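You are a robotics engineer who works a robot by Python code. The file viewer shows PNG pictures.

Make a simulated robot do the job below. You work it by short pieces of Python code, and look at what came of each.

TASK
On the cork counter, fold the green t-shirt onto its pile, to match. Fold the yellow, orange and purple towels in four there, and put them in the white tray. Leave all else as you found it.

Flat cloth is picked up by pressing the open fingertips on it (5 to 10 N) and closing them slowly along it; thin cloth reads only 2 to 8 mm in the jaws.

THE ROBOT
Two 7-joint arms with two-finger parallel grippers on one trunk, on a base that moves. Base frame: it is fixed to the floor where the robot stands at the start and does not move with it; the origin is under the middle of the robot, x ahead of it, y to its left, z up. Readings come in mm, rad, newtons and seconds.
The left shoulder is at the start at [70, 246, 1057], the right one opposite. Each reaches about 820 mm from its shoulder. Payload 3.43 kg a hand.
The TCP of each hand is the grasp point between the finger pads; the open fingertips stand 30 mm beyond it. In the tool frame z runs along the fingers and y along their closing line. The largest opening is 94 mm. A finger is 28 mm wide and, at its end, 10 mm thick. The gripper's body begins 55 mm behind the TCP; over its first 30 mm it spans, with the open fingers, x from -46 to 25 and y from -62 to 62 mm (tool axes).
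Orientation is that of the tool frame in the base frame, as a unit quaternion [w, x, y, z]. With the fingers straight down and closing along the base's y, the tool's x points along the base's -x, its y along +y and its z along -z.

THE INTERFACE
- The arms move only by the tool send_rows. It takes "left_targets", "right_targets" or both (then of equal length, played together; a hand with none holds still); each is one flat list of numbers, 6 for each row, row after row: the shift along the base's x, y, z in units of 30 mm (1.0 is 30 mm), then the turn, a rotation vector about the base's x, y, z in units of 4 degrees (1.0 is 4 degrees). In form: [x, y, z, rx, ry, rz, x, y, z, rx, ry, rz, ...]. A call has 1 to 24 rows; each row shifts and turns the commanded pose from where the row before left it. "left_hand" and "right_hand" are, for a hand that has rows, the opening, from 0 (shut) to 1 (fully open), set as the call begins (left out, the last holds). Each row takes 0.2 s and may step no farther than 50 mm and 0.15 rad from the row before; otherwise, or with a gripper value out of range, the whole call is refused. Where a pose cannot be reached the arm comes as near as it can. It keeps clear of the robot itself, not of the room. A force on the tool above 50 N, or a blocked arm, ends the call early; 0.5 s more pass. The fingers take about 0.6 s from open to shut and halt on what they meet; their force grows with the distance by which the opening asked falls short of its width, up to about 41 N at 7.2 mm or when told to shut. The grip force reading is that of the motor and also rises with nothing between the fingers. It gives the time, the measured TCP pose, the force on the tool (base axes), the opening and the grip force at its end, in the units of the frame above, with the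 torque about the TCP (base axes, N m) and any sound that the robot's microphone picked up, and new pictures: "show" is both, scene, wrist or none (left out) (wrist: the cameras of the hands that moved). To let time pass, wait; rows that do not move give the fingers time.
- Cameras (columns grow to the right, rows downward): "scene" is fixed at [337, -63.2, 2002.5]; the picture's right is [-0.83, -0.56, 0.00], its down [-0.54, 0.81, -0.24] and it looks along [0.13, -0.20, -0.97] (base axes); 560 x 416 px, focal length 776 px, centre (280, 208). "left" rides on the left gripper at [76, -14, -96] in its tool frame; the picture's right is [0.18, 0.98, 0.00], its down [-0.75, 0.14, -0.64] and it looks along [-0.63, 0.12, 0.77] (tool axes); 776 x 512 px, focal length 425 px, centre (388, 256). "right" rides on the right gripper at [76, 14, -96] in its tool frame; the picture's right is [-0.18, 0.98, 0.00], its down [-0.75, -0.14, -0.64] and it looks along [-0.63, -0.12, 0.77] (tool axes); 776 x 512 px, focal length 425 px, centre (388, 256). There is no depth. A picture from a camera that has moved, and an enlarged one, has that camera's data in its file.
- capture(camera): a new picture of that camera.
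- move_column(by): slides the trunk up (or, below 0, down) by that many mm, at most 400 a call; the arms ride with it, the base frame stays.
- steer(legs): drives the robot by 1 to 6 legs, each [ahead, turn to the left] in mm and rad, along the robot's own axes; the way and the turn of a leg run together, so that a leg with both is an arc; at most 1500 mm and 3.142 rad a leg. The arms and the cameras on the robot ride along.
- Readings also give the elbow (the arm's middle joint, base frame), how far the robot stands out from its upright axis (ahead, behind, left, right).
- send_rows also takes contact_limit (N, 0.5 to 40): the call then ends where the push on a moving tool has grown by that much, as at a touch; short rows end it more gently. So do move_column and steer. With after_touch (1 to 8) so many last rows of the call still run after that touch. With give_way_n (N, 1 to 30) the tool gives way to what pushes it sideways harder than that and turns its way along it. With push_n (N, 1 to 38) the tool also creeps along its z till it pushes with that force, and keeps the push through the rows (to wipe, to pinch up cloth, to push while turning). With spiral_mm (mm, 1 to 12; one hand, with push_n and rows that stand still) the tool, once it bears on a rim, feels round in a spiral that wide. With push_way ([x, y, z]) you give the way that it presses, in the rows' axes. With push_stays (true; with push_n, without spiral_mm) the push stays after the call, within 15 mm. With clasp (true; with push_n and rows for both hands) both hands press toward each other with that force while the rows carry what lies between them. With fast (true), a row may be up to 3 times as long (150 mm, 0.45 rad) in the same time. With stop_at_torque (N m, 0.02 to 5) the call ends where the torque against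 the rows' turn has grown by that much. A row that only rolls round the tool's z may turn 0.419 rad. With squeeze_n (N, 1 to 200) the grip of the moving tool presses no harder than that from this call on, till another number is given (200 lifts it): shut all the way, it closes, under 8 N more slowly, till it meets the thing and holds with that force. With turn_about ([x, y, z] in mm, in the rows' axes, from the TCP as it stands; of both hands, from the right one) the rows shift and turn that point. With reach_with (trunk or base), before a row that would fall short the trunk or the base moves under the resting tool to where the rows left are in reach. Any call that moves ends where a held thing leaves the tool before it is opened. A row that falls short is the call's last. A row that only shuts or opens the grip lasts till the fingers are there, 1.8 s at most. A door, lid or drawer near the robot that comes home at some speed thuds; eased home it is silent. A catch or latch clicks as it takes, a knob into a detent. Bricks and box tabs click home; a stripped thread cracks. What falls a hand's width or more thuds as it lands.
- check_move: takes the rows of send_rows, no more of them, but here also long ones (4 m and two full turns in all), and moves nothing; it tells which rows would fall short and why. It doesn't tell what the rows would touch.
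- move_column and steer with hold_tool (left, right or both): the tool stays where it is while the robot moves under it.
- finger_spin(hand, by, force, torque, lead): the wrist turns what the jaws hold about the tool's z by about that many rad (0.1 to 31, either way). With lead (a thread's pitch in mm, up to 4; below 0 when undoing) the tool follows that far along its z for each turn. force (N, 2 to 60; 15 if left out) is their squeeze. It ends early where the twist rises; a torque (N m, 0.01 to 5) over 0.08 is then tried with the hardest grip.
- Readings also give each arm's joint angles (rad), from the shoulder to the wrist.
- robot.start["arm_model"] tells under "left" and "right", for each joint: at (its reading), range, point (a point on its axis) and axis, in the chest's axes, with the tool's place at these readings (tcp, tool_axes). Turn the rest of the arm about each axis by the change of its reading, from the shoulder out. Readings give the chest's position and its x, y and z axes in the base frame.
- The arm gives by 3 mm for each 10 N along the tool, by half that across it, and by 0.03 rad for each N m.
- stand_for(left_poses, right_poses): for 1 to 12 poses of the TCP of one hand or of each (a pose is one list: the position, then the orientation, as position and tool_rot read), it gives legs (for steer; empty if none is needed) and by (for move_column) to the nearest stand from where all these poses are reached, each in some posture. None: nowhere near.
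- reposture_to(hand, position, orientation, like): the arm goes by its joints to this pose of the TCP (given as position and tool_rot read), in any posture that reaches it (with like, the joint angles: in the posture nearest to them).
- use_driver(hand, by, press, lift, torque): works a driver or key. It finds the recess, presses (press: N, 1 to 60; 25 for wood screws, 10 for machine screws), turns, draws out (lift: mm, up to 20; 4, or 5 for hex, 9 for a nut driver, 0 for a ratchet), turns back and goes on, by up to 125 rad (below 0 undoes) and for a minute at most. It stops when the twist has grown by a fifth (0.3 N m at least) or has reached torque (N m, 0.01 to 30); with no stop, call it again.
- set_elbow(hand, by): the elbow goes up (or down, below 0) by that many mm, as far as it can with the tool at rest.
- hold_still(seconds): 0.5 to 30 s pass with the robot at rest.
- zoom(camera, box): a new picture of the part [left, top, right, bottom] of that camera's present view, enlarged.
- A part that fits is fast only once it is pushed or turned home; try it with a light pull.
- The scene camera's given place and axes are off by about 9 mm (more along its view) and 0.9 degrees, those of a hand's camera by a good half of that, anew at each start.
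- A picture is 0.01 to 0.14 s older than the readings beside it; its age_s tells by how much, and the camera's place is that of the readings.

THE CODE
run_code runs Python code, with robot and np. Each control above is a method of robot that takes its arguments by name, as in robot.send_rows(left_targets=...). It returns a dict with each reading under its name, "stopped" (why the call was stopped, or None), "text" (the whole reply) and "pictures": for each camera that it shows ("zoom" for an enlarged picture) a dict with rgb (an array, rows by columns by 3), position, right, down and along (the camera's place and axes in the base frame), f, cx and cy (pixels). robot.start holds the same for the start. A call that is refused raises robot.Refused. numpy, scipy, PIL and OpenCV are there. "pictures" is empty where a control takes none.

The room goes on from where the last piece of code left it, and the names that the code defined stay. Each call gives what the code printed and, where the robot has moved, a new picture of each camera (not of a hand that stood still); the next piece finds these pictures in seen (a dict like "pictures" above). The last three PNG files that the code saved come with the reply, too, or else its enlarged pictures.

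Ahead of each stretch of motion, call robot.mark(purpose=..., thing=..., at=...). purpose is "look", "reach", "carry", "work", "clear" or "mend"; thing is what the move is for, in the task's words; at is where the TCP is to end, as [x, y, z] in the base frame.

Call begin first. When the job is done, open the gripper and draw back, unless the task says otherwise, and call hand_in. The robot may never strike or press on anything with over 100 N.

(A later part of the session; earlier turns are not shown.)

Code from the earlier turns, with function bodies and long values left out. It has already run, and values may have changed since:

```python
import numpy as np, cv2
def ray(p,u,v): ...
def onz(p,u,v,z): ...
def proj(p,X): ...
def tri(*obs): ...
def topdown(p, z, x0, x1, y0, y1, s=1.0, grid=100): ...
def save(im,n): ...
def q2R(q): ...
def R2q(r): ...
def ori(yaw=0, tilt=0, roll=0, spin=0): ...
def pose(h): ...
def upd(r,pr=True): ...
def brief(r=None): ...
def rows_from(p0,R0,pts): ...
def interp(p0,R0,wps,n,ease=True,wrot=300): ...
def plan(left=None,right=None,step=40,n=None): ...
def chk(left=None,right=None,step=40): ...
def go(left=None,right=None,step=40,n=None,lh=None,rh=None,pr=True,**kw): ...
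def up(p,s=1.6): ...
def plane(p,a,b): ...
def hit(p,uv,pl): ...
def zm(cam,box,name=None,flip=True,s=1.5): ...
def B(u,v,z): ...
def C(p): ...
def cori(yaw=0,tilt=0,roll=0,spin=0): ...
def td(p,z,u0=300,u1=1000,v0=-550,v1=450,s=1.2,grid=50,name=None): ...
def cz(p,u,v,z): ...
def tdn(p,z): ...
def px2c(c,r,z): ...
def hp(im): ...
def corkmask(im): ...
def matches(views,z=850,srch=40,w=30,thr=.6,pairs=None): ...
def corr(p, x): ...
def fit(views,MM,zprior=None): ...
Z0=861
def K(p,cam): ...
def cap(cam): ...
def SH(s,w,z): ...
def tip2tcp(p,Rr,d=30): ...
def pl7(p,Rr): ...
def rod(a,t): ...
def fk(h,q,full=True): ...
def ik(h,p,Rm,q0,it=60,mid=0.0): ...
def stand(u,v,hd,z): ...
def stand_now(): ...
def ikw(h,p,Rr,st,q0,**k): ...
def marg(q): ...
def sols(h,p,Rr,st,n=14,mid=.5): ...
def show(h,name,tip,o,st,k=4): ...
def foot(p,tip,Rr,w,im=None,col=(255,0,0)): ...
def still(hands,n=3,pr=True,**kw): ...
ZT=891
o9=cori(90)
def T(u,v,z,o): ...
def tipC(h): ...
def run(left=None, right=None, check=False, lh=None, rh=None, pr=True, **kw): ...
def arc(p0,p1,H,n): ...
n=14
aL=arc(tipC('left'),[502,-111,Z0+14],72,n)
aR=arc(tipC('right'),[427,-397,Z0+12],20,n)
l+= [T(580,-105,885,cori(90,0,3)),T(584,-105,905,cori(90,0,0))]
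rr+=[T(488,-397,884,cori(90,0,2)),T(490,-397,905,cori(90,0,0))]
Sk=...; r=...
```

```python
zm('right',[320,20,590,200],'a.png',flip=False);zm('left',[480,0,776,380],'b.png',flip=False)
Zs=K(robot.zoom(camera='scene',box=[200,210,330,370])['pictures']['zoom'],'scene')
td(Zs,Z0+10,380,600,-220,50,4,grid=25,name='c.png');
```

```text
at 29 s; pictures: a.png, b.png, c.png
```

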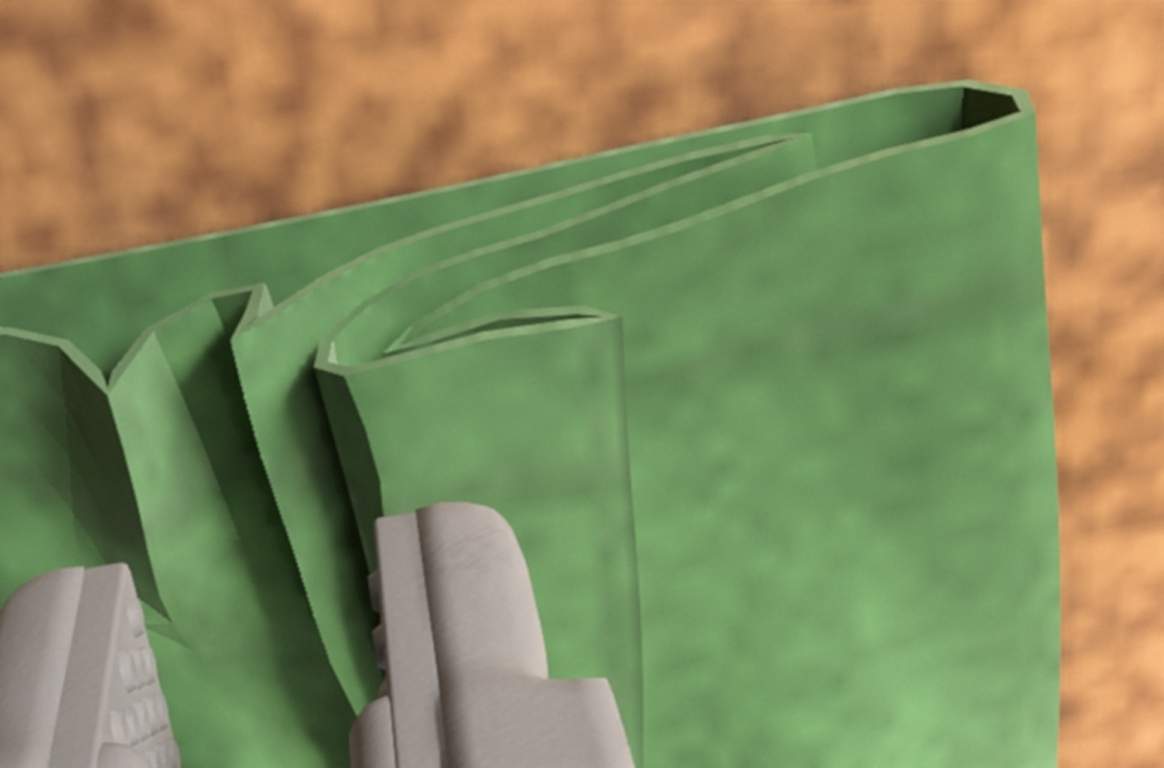

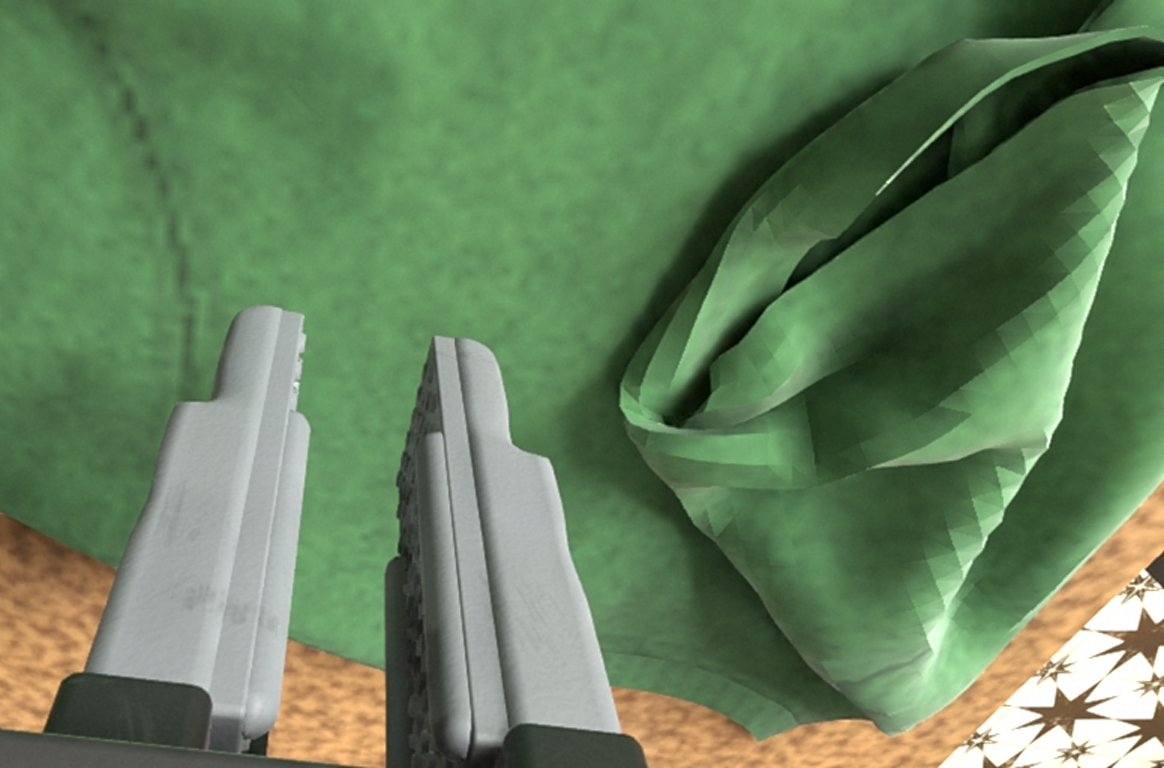

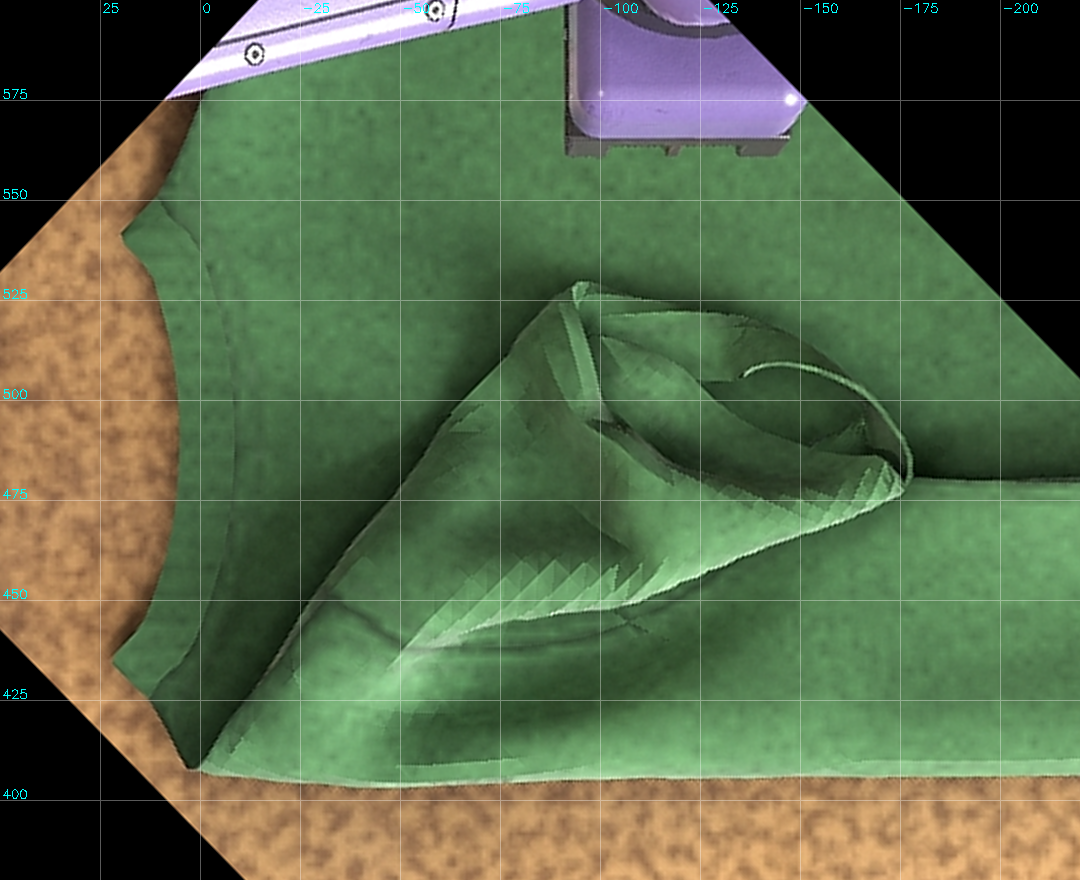

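```python
Zl=K(robot.zoom(camera='left',box=[480,0,776,380])['pictures']['zoom'],'left')
def sc(u,v,z): return proj(Zs,B(u,v,z))
for n,(uv,px) in dict(apex=((528,-94),(625,400)),tip=((495,-99),(810,450)),curl=((505,-136),(878,194)),ridge=((448,-105),(1048,440)),seam=((437,-50),(935,645)),fold=((407,2),(890,732))).items():
    X,e=tri((Zs,*sc(*uv,Z0+10)),(Zl,px[0]/1.5,px[1]/1.5));print(n,C(X),e)
```

```text
apex [527.1 -94.5 872.9] [0.9, 0.9]
tip [492.4 -98.1 886.9] [0.6, 0.6]
curl [ 502.1 -140.1  876.2] [5.2, 5.2]
ridge [ 445.6 -106.   884.5] [2.5, 2.5]
seam [434.8 -50.3 887.6] [1.3, 1.3]
fold [406.4   1.5 871.8] [0.7, 0.7]
at 29 s; pictures: 054_zoom.png
```

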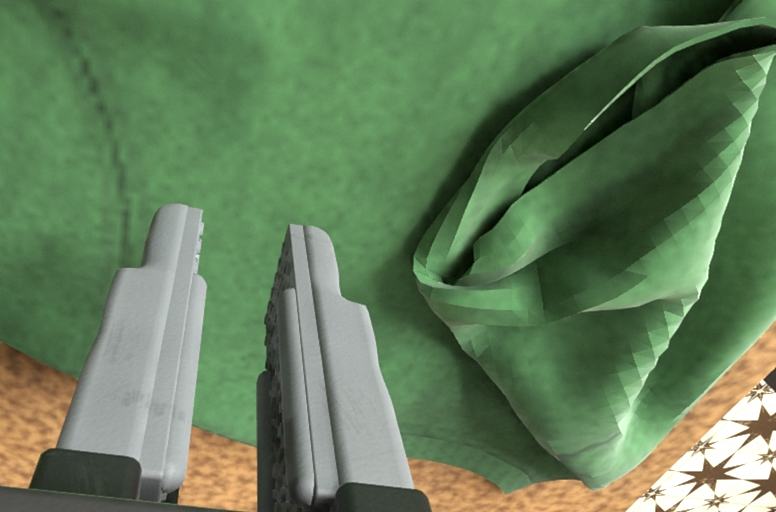

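```python
robot.mark(purpose='mend',thing='green t-shirt',at=B(578,-98,ZT+25).tolist())
l=[T(*p,o9) for p in [(565,-105,908),(525,-106,908),(485,-107,906),(448,-108,901),(428,-109,888),(426,-109,873),(436,-109,869),(452,-108,868),(470,-107,868),(488,-106,868),(506,-105,868),(524,-104,868),(542,-102,868),(560,-100,868),(576,-98,870),(586,-98,885)]]
r=run(l,lh=0)
Sk=cap('scene');td(Sk,Z0+5,250,800,-520,150,1.7,name='a.png')
```

```text
t 32.5 stopped: None | sound: None
  l [ 558.4 -203.   914.9] F [-0.2 -0.2 -0.1] w 0.0 g 28.1 elb [ 486.   97. 1236.] j [1.56, 0.51, 1.15, 1.33, 1.28, 1.37, -0.71]
  r [ 409.5 -480.   934.8] F [0.  0.2 0. ] w 17.8 g 0.0 elb [  83. -470. 1200.] j [1.4, 0.4, 1.48, 1.07, -1.15, -1.62, -0.85]
  tips [586.  -97.8 884.9] [ 490.  -397.2  904.8]
at 33 s; pictures: scene, left, a.png
```

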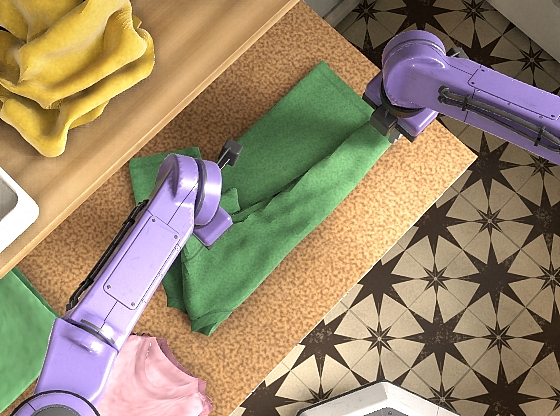

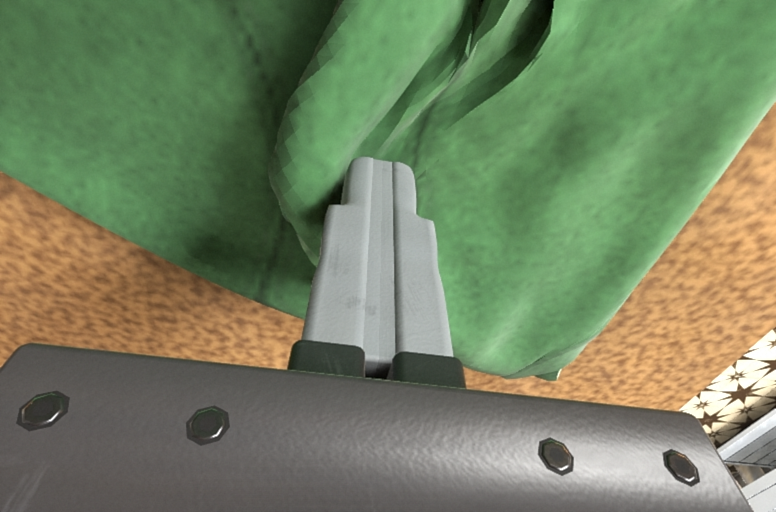

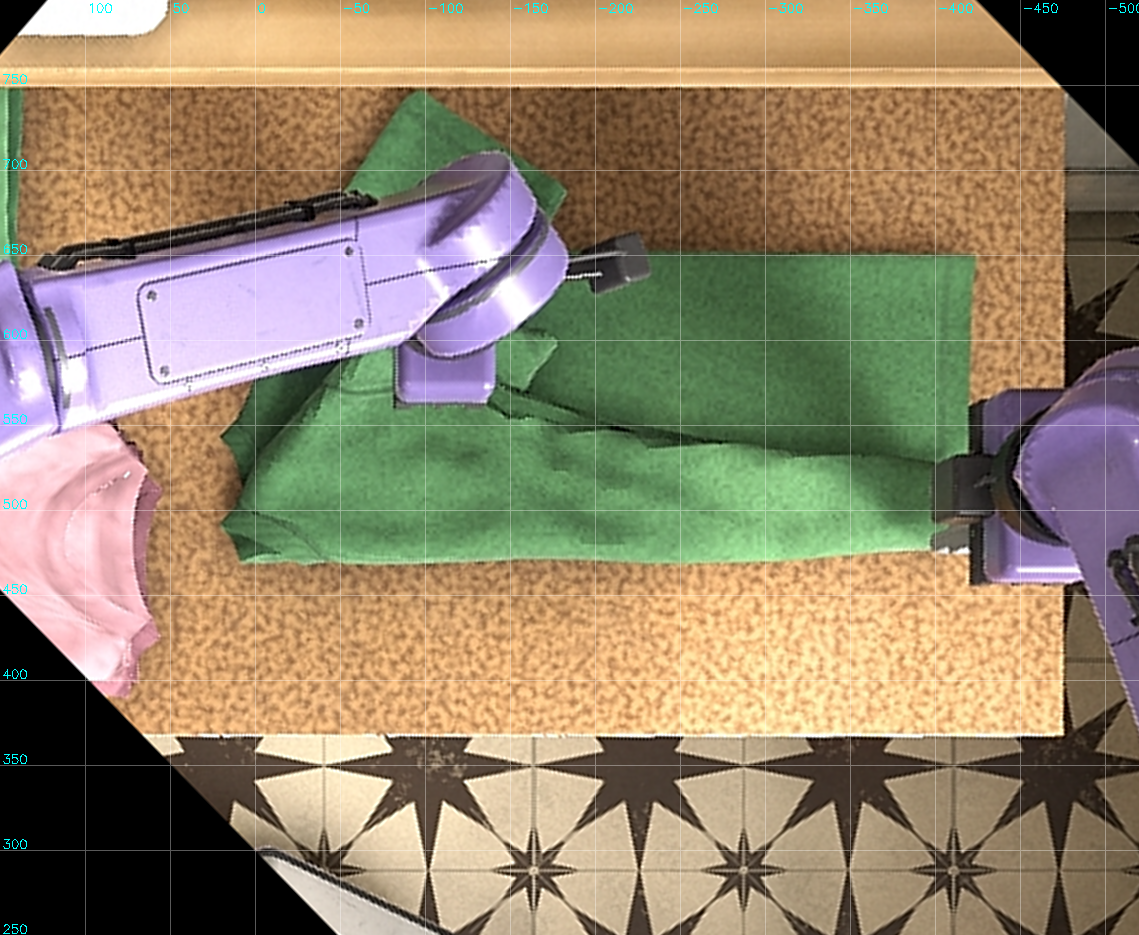

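```python
p=cap('right');save(p['rgb'],'c.png')
zm('right',[250,30,510,200],'a.png',flip=False)
Zs=K(robot.zoom(camera='scene',box=[140,190,300,350])['pictures']['zoom'],'scene')
td(Zs,Z0+6,430,650,-220,50,4,grid=25,name='b.png');
```

```text
at 33 s; pictures: c.png, a.png, b.png
```

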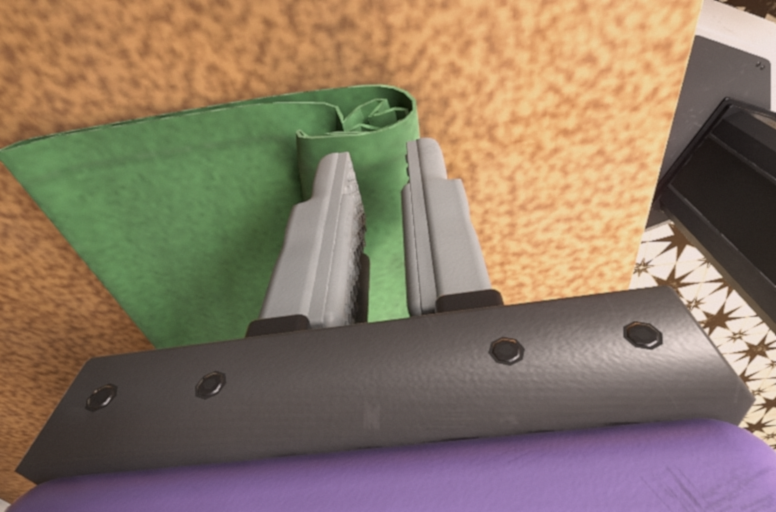

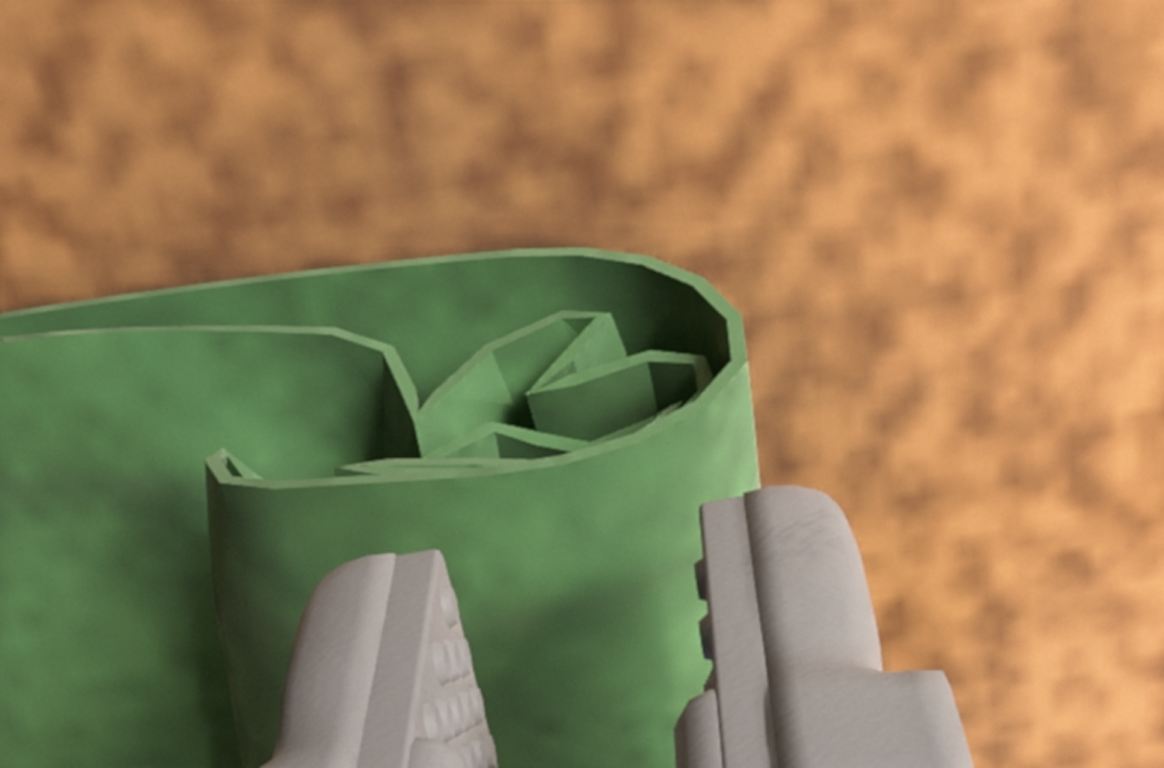

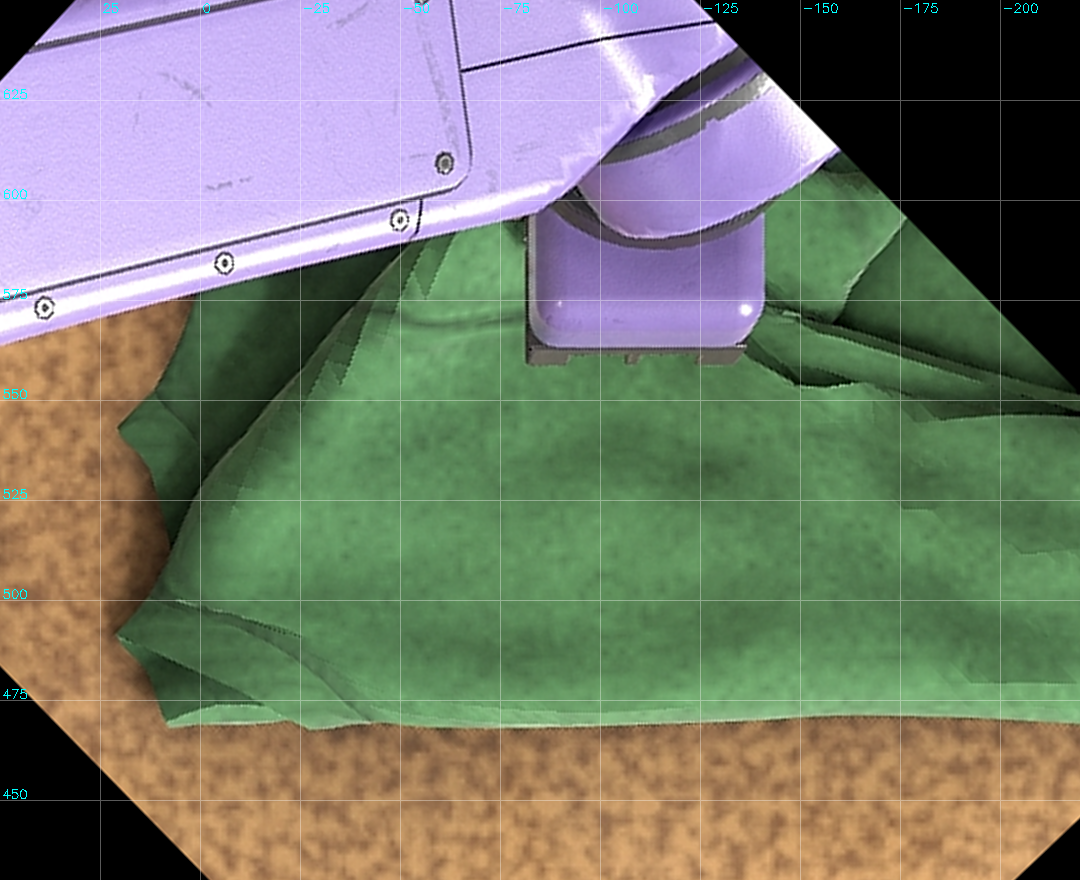

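```python
robot.mark(purpose='mend',thing='green t-shirt',at=B(560,-125,960).tolist())
r=go(left=[T(575,-125,935,cori(90,0,-18))],step=25,lh=40/94)
Sk=cap('scene');td(Sk,Z0+8,400,800,-520,100,1.9,name='a.png');print(C(r['left_elbow']))
```

```text
t 33.9 stopped: None | sound: None
  l [ 533.5 -225.8  963.3] F [ 0.   0.2 -0.6] w 40.0 g 0.0 elb [ 485.   95. 1274.] j [1.71, 0.5, 1.1, 1.62, 0.95, 1.37, -0.31]
  r [ 409.5 -480.1  934.7] F [ 0.   0.2 -0.1] w 17.8 g 0.0 elb [  83. -470. 1199.] j [1.4, 0.4, 1.48, 1.07, -1.15, -1.62, -0.85]
[ 459.6  181.8 1274. ]
at 34 s; pictures: scene, left, a.png
```

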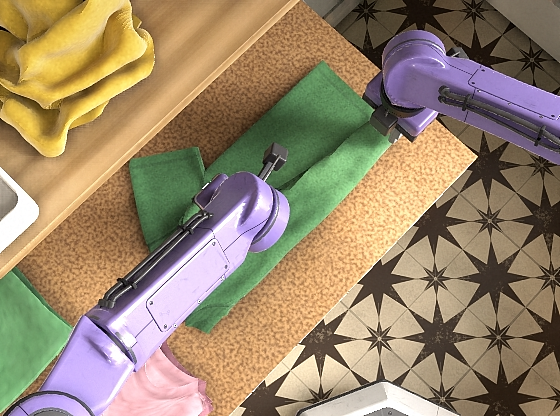

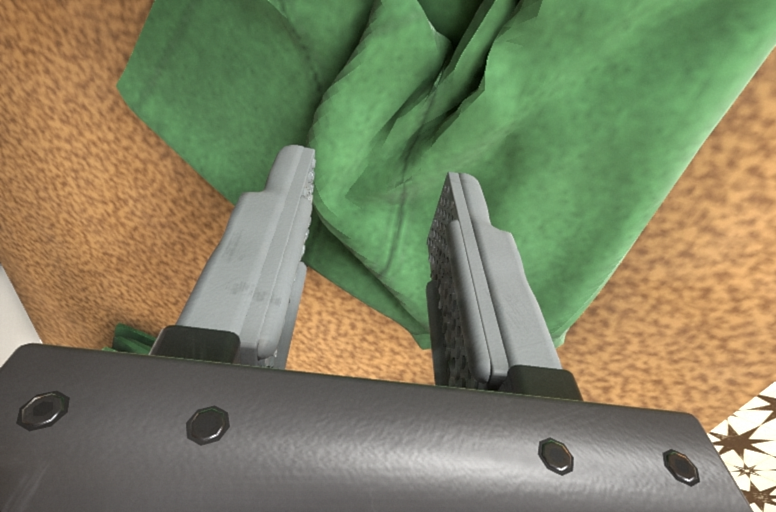

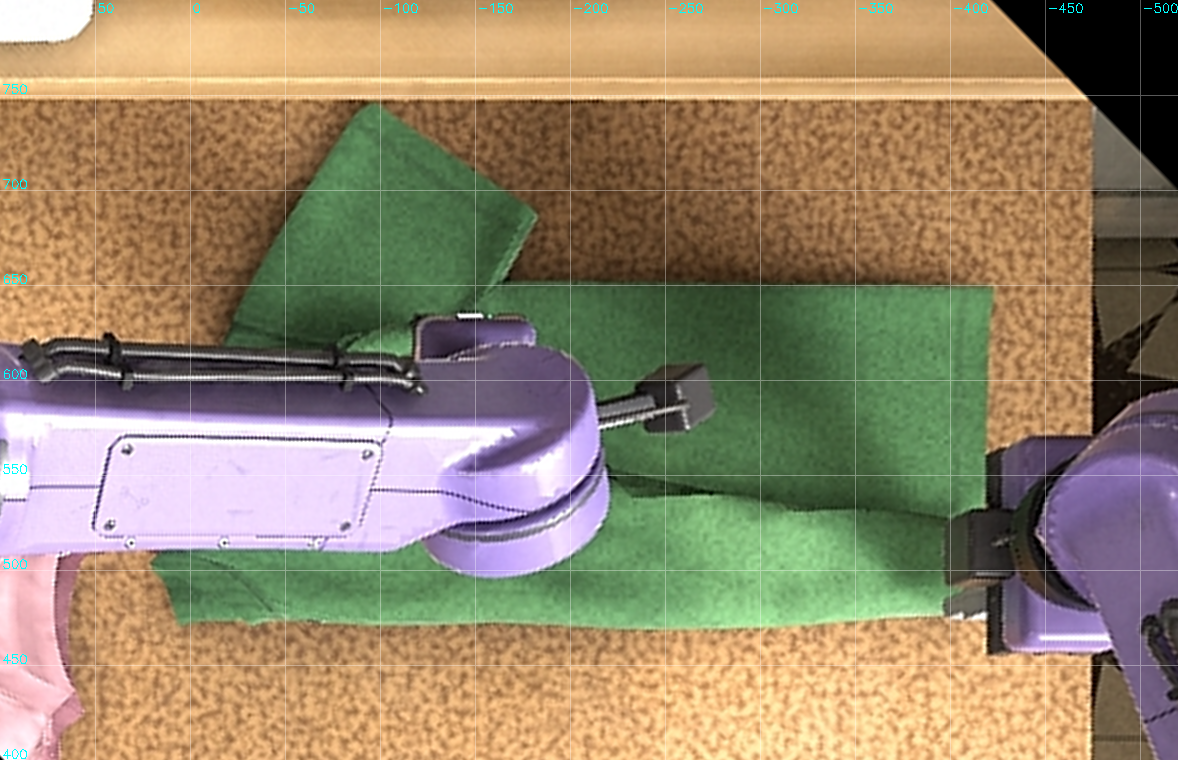

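```python
Zl2=K(zm('left',[280,0,560,290],'a.png',flip=False),'left')
pl_=K(seen['left'],'left')
td(pl_,Z0+15,520,700,-200,0,4.5,grid=25,name='b.png')
for uv in [(322,200),(315,140),(380,5),(450,45),(392,285),(360,120)]: print(uv,cz(pl_,*uv,Z0+8),cz(pl_,*uv,Z0+25))
```

```text
(322, 200) [619.2 -70.6 869. ] [612.5 -82.4 886. ]
(315, 140) [ 626.2 -103.7  869. ] [ 618.8 -112.5  886. ]
(380, 5) [ 603.3 -168.6  869. ] [ 598.  -171.4  886. ]
(450, 45) [ 572.1 -161.6  869. ] [ 569.7 -165.   886. ]
(392, 285) [570. -29. 869.] [567.8 -44.7 886. ]
(360, 120) [ 604.5 -120.6  869. ] [ 599.1 -127.9  886. ]
at 34 s; pictures: a.png, b.png
```

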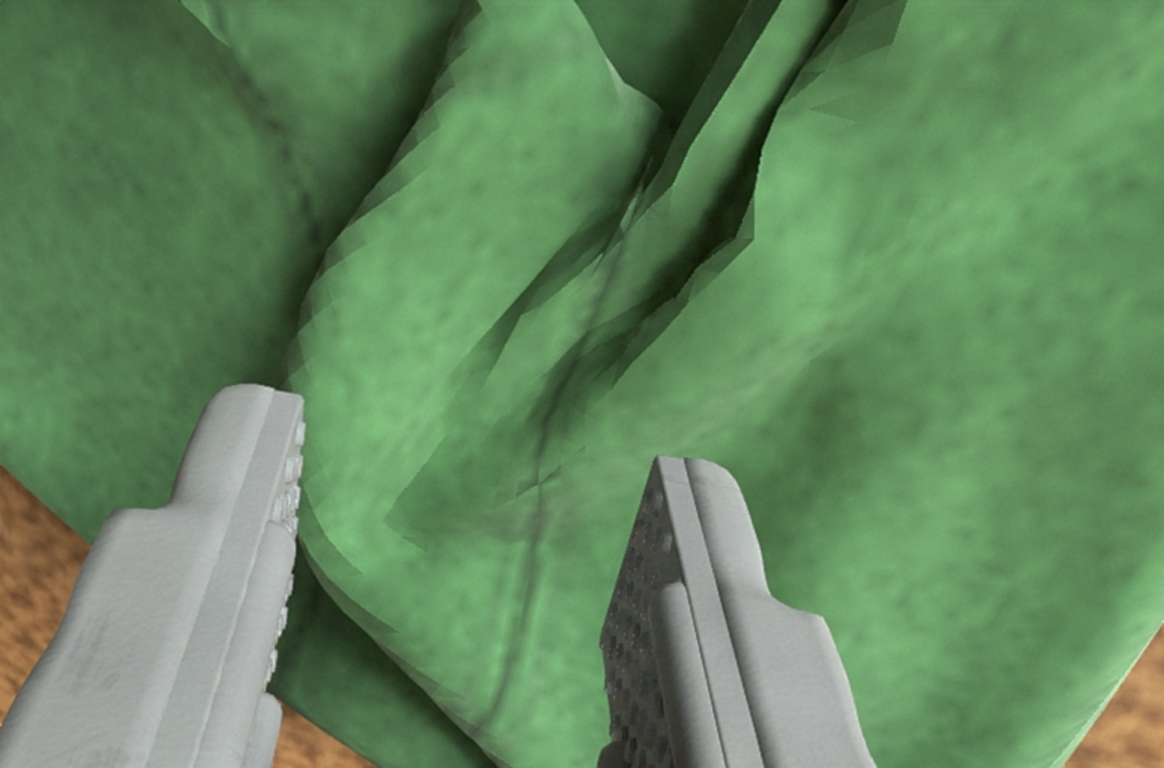

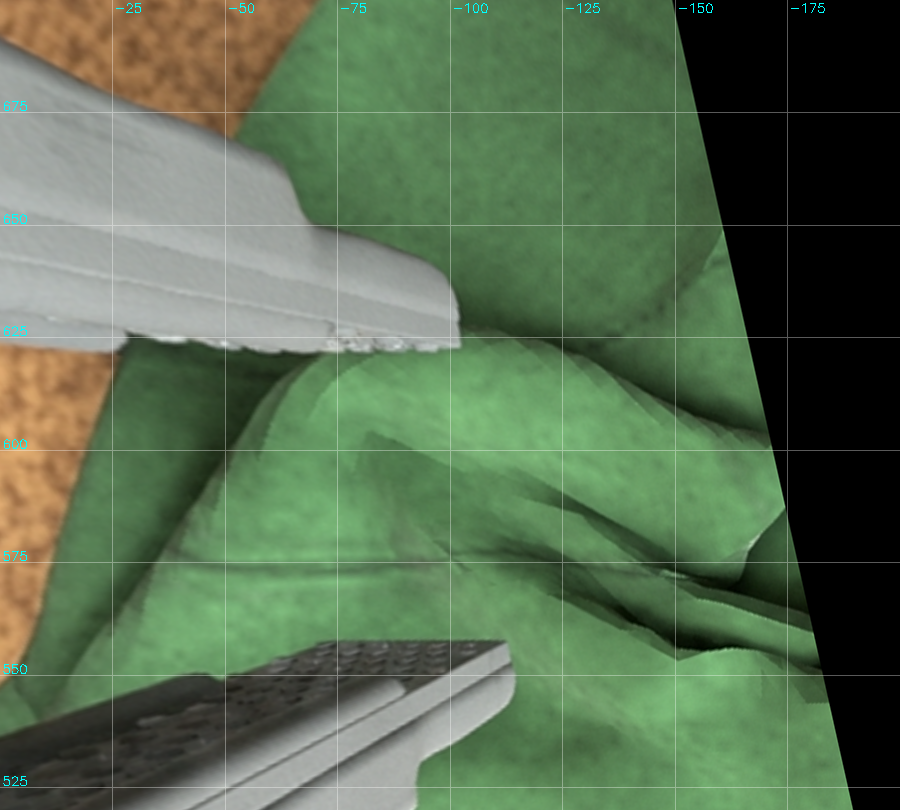

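```python
robot.mark(purpose='mend',thing='green t-shirt',at=B(610,-95,901).tolist())
l=[T(590,-113,922,cori(90,0,-14)),T(605,-100,903,cori(90,0,-8)),T(610,-95,886,cori(90,0,-2)),T(610,-95,876,o9),T(610,-95,871,o9)]
r=run(l)
r=still(['left'],3,left_hand=0,squeeze_n=40)
```

```text
t 35.3 stopped: None | sound: None
  l [ 582.  -204.8  901.1] F [ 0.2 -0.2  0.5] w 40.0 g 0.0 elb [ 483.   86. 1225.] j [1.52, 0.47, 1.16, 1.2, 1.31, 1.36, -0.8]
  r [ 409.6 -480.   934.7] F [-0.3  0.4  0. ] w 17.8 g 0.0 elb [  83. -470. 1199.] j [1.4, 0.4, 1.48, 1.07, -1.15, -1.62, -0.85]
  tips [609.6 -95.1 871.1] [ 490.1 -397.2  904.7]
t 36.5 stopped: None | sound: None
  l [ 582.  -204.9  901.5] F [-0.4 -0.2  1.6] w 3.8 g 41.2 elb [ 483.   86. 1225.] j [1.52, 0.47, 1.16, 1.2, 1.31, 1.36, -0.8]
  r [ 409.4 -480.1  934.8] F [0.  0.5 0.2] w 17.8 g 0.0 elb [  83. -470. 1199.] j [1.4, 0.4, 1.48, 1.07, -1.15, -1.62, -0.85]
at 37 s; pictures: scene, left
```

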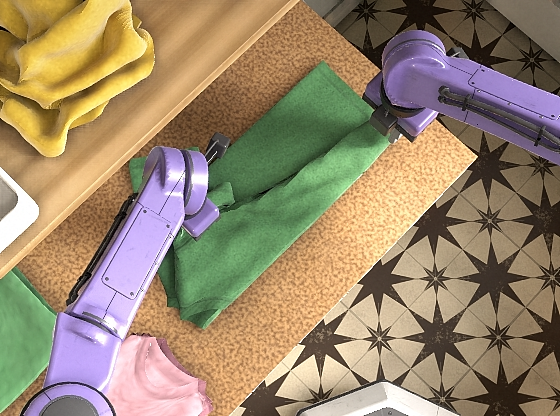

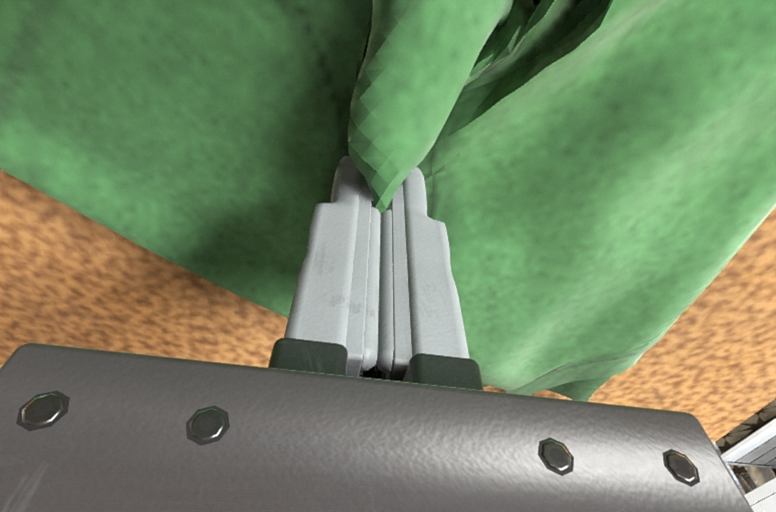

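```python
robot.mark(purpose='mend',thing='green t-shirt',at=B(345,-80,950).tolist())
pts=[(606,-95,882,-3),(595,-94,902,-9),(575,-93,925,-13),(548,-91,948,-15),(515,-89,965,-15),(480,-87,972,-14),(445,-85,968,-12),(412,-83,957,-9),(384,-82,942,-6),(360,-81,927,-3),(346,-80,918,0)]
l=[T(u,v,z,cori(90,0,a)) for u,v,z,a in pts]
rr=interp(*pose('right'),[T(485,-402,945,o9),T(440,-415,965,o9)],len(l))
r=run(l,rr)
Sk=cap('scene');td(Sk,Z0+5,250,800,-520,150,1.7,name='a.png')
```

```text
t 39.3 stopped: None | sound: None
  l [ 325.7 -142.   947.5] F [ 0.6 -0.1 -0.4] w 3.8 g 41.6 elb [ 491.  124. 1259.] j [1.65, 0.61, 1.14, 2.18, 0.98, 1.44, 0.06]
  r [ 357.3 -488.5  994.9] F [ 0.3  0.  -0.3] w 17.8 g 0.0 elb [  26. -507. 1238.] j [1.53, 0.64, 1.44, 1.41, -1.07, -1.7, -0.72]
  tips [346.2 -80.3 917.5] [ 440.3 -415.3  964.9]
at 39 s; pictures: scene, right, left, a.png
```

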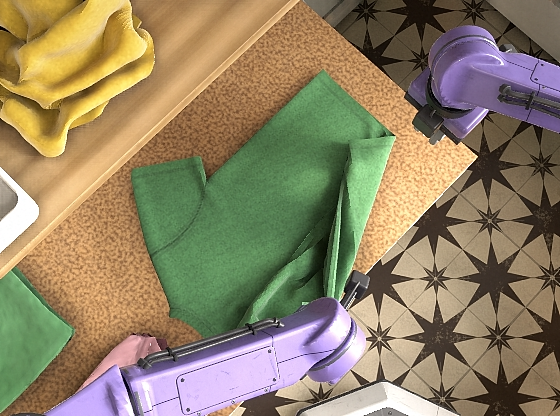

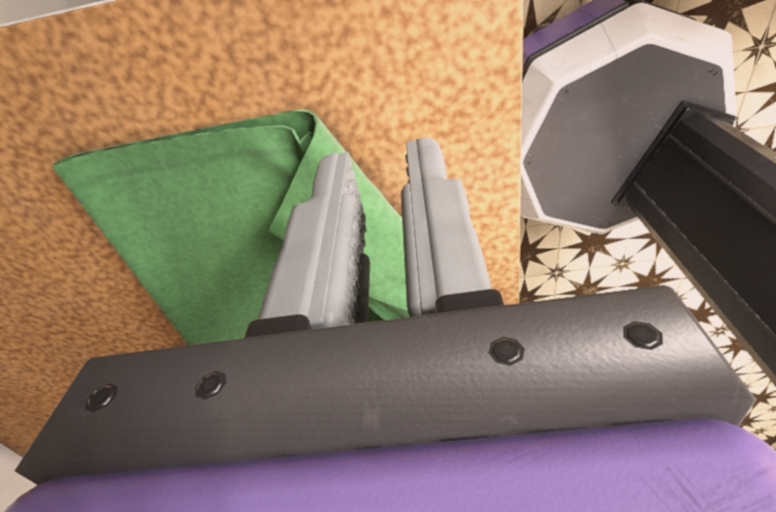

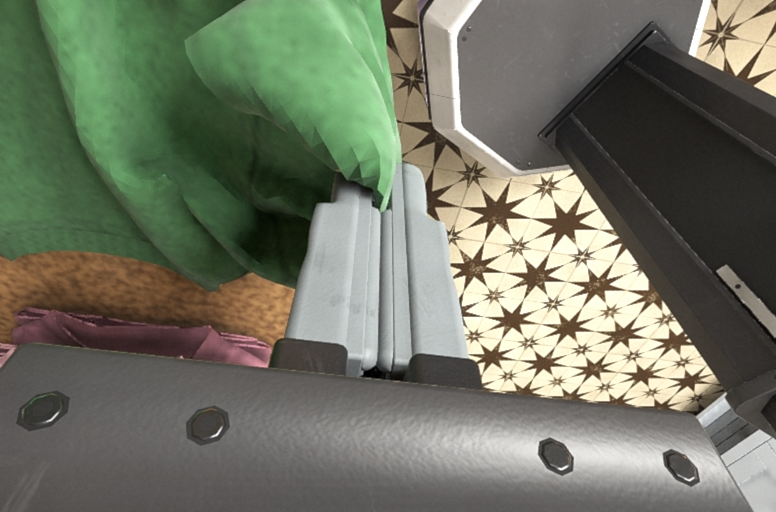

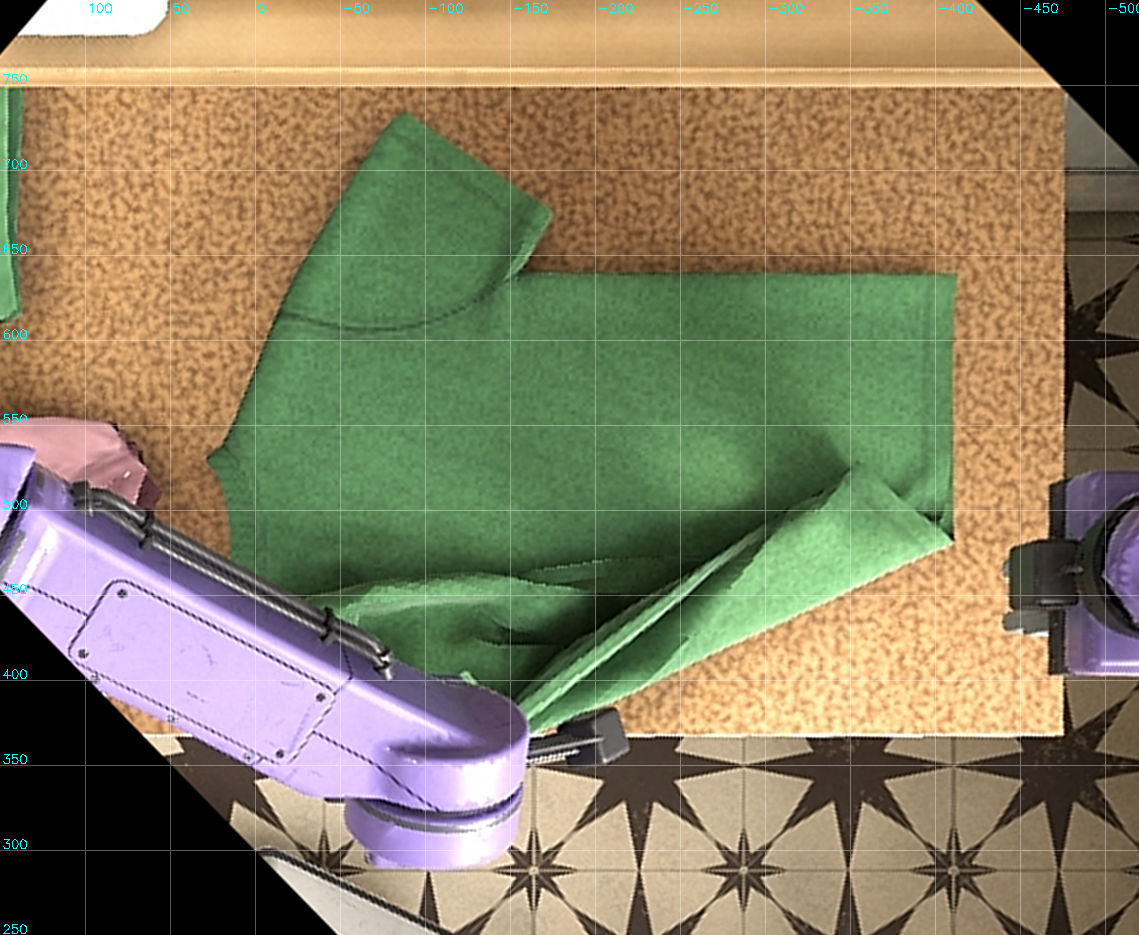

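```python
Zr=K(zm('right',[220,90,440,330],'a.png',flip=False),'right')
Zs=K(robot.zoom(camera='scene',box=[290,115,420,260])['pictures']['zoom'],'scene');save(cv2.resize(Zs['rgb'],None,fx=2,fy=2,interpolation=cv2.INTER_CUBIC),'b.png')
Zl=K(zm('left',[20,0,440,300],'c.png',flip=False),'left')
```

```text
at 39 s; pictures: a.png, b.png, c.png
```

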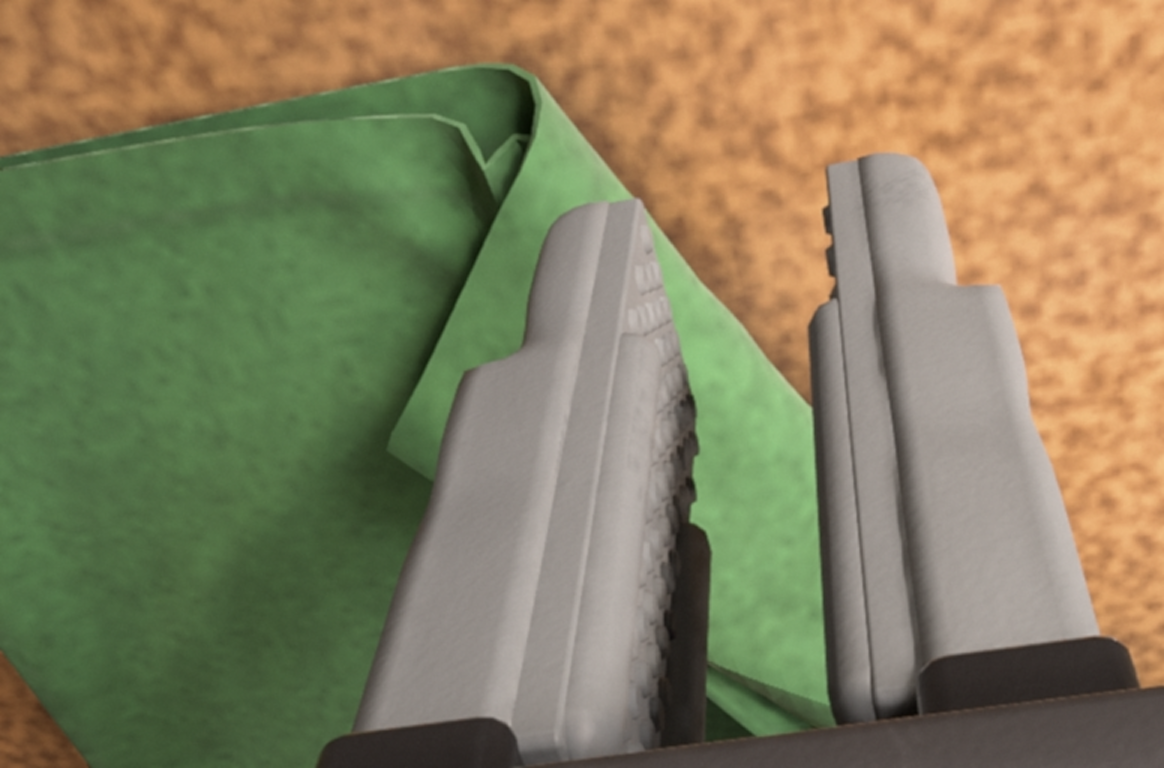

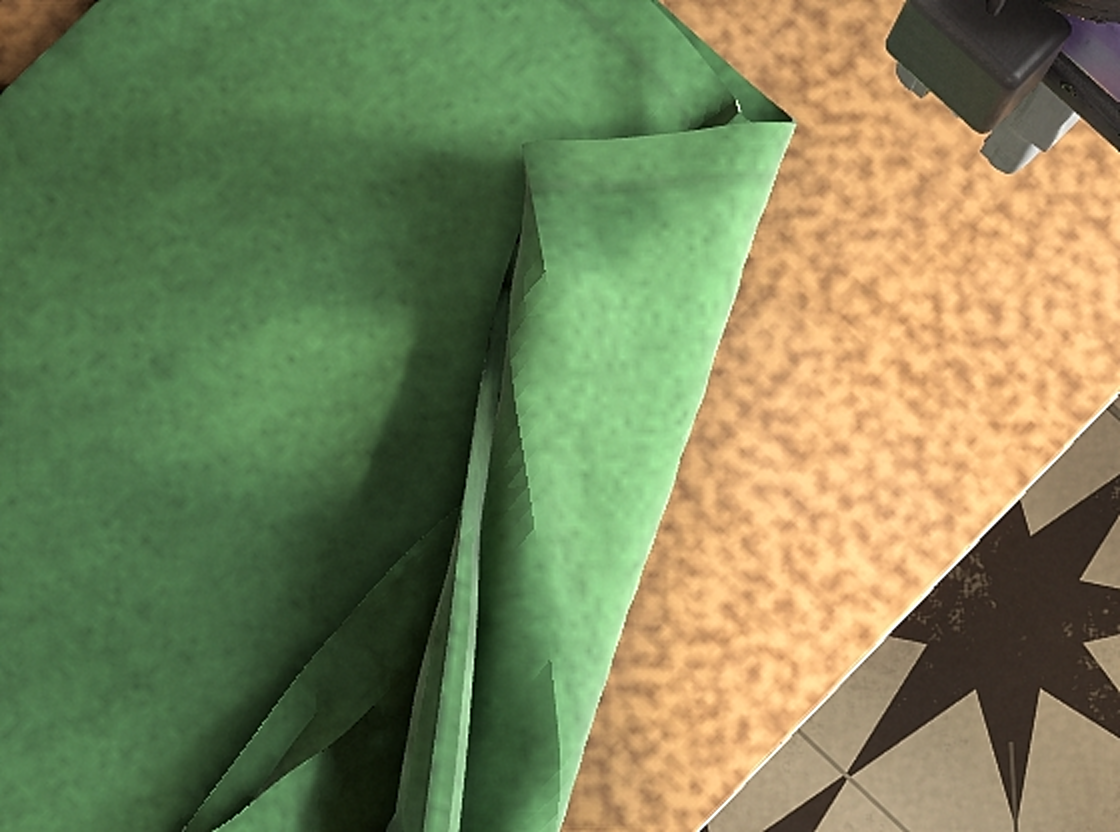

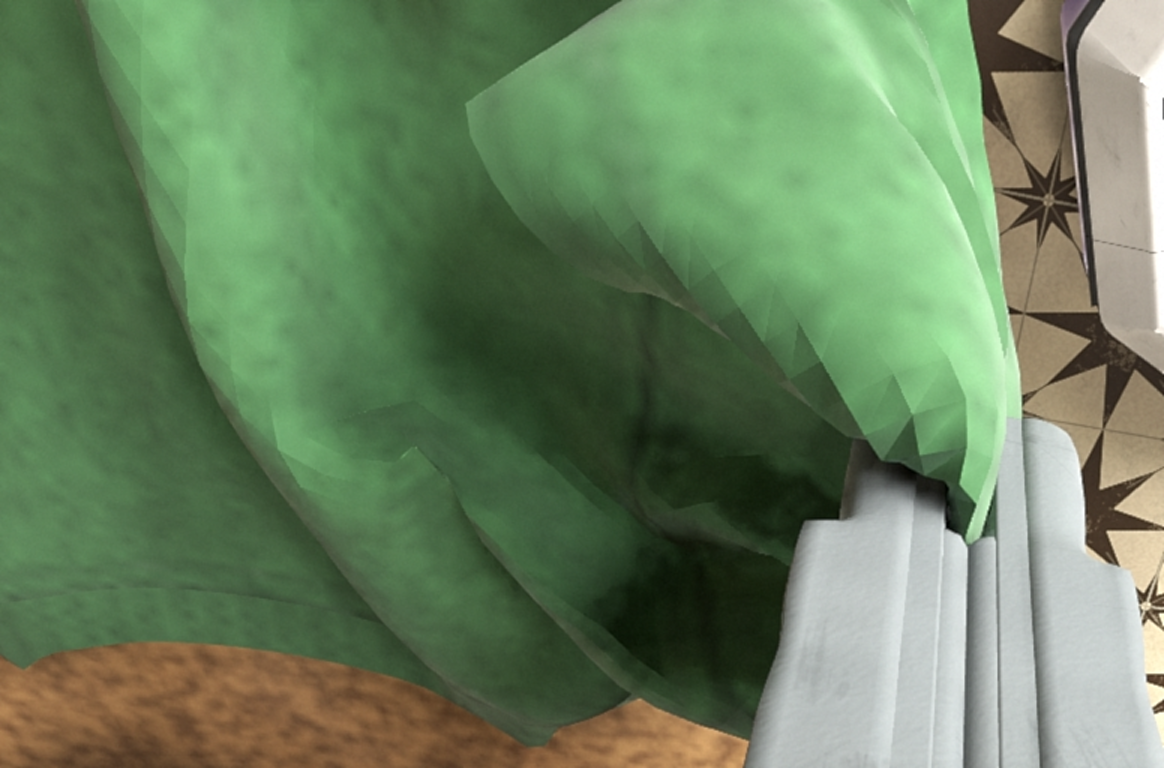

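```python
X,e=tri((Zs,525/2,143/2),(Zr,388/1.5,448/1.5));print(C(X),e)
X2,e=tri((Zs,793/2,122/2),(Zr,535/1.5,80/1.5));print(C(X2),e)
```

```text
[ 525.9 -350.3  883.1] [0.1, 0.1]
[ 480.5 -409.9  868.7] [0.0, 0.0]
at 39 s; pictures: none, as the robot has not moved
```

```python
o=cori(122)
robot.mark(purpose='mend',thing='green t-shirt',at=B(514,-343,900).tolist())
r=go(right=[T(505,-352,915,o),T(514,-343,893,o),T(514,-343,871,o)],step=26,rh=38/94,pr=False)
r=still(['right'],3,right_hand=0,squeeze_n=15)
if r['right_width']>0.8:
    pts=[(511,-345,885,122),(502,-350,908,119),(485,-359,930,113),(460,-371,943,106),(432,-384,940,99),(412,-393,922,94),(401,-398,900,91),(396,-400,884,90)]
    rr=[T(u,v,z,cori(a)) for u,v,z,a in pts]
    l=interp(*pose('left'),[T(372,-80,905,o9)],len(rr))
    r=run(l,rr)
Sk=cap('scene');td(Sk,Z0+5,250,800,-520,150,1.7,name='a.png')
```

```text
t 44.7 stopped: None | sound: None
  l [ 325.8 -141.9  947.6] F [ 0.9 -0.2 -0.1] w 3.8 g 40.9 elb [ 491.  124. 1259.] j [1.65, 0.61, 1.13, 2.18, 0.98, 1.44, 0.06]
  r [ 443.  -430.7  901.6] F [ 0.  -0.4  1. ] w 2.5 g 19.7 elb [ 119. -430. 1177.] j [1.31, 0.21, 1.51, 0.9, -1.23, -1.58, -1.39]
t 46.8 stopped: None | sound: None
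  l [ 351.1 -145.8  934.5] F [-0.2  0.6 -0.2] w 3.8 g 40.9 elb [ 491.  130. 1255.] j [1.63, 0.63, 1.11, 2.11, 0.99, 1.4, -0.02]
  r [ 316.3 -465.5  913.9] F [0.4 0.4 0.3] w 2.5 g 19.6 elb [  -2. -514. 1204.] j [1.38, 0.72, 1.41, 1.57, -1.28, -1.52, -0.7]
  tips [371.9 -79.4 904.5] [ 396.  -400.1  883.9]
at 47 s; pictures: scene, right, left, a.png
```

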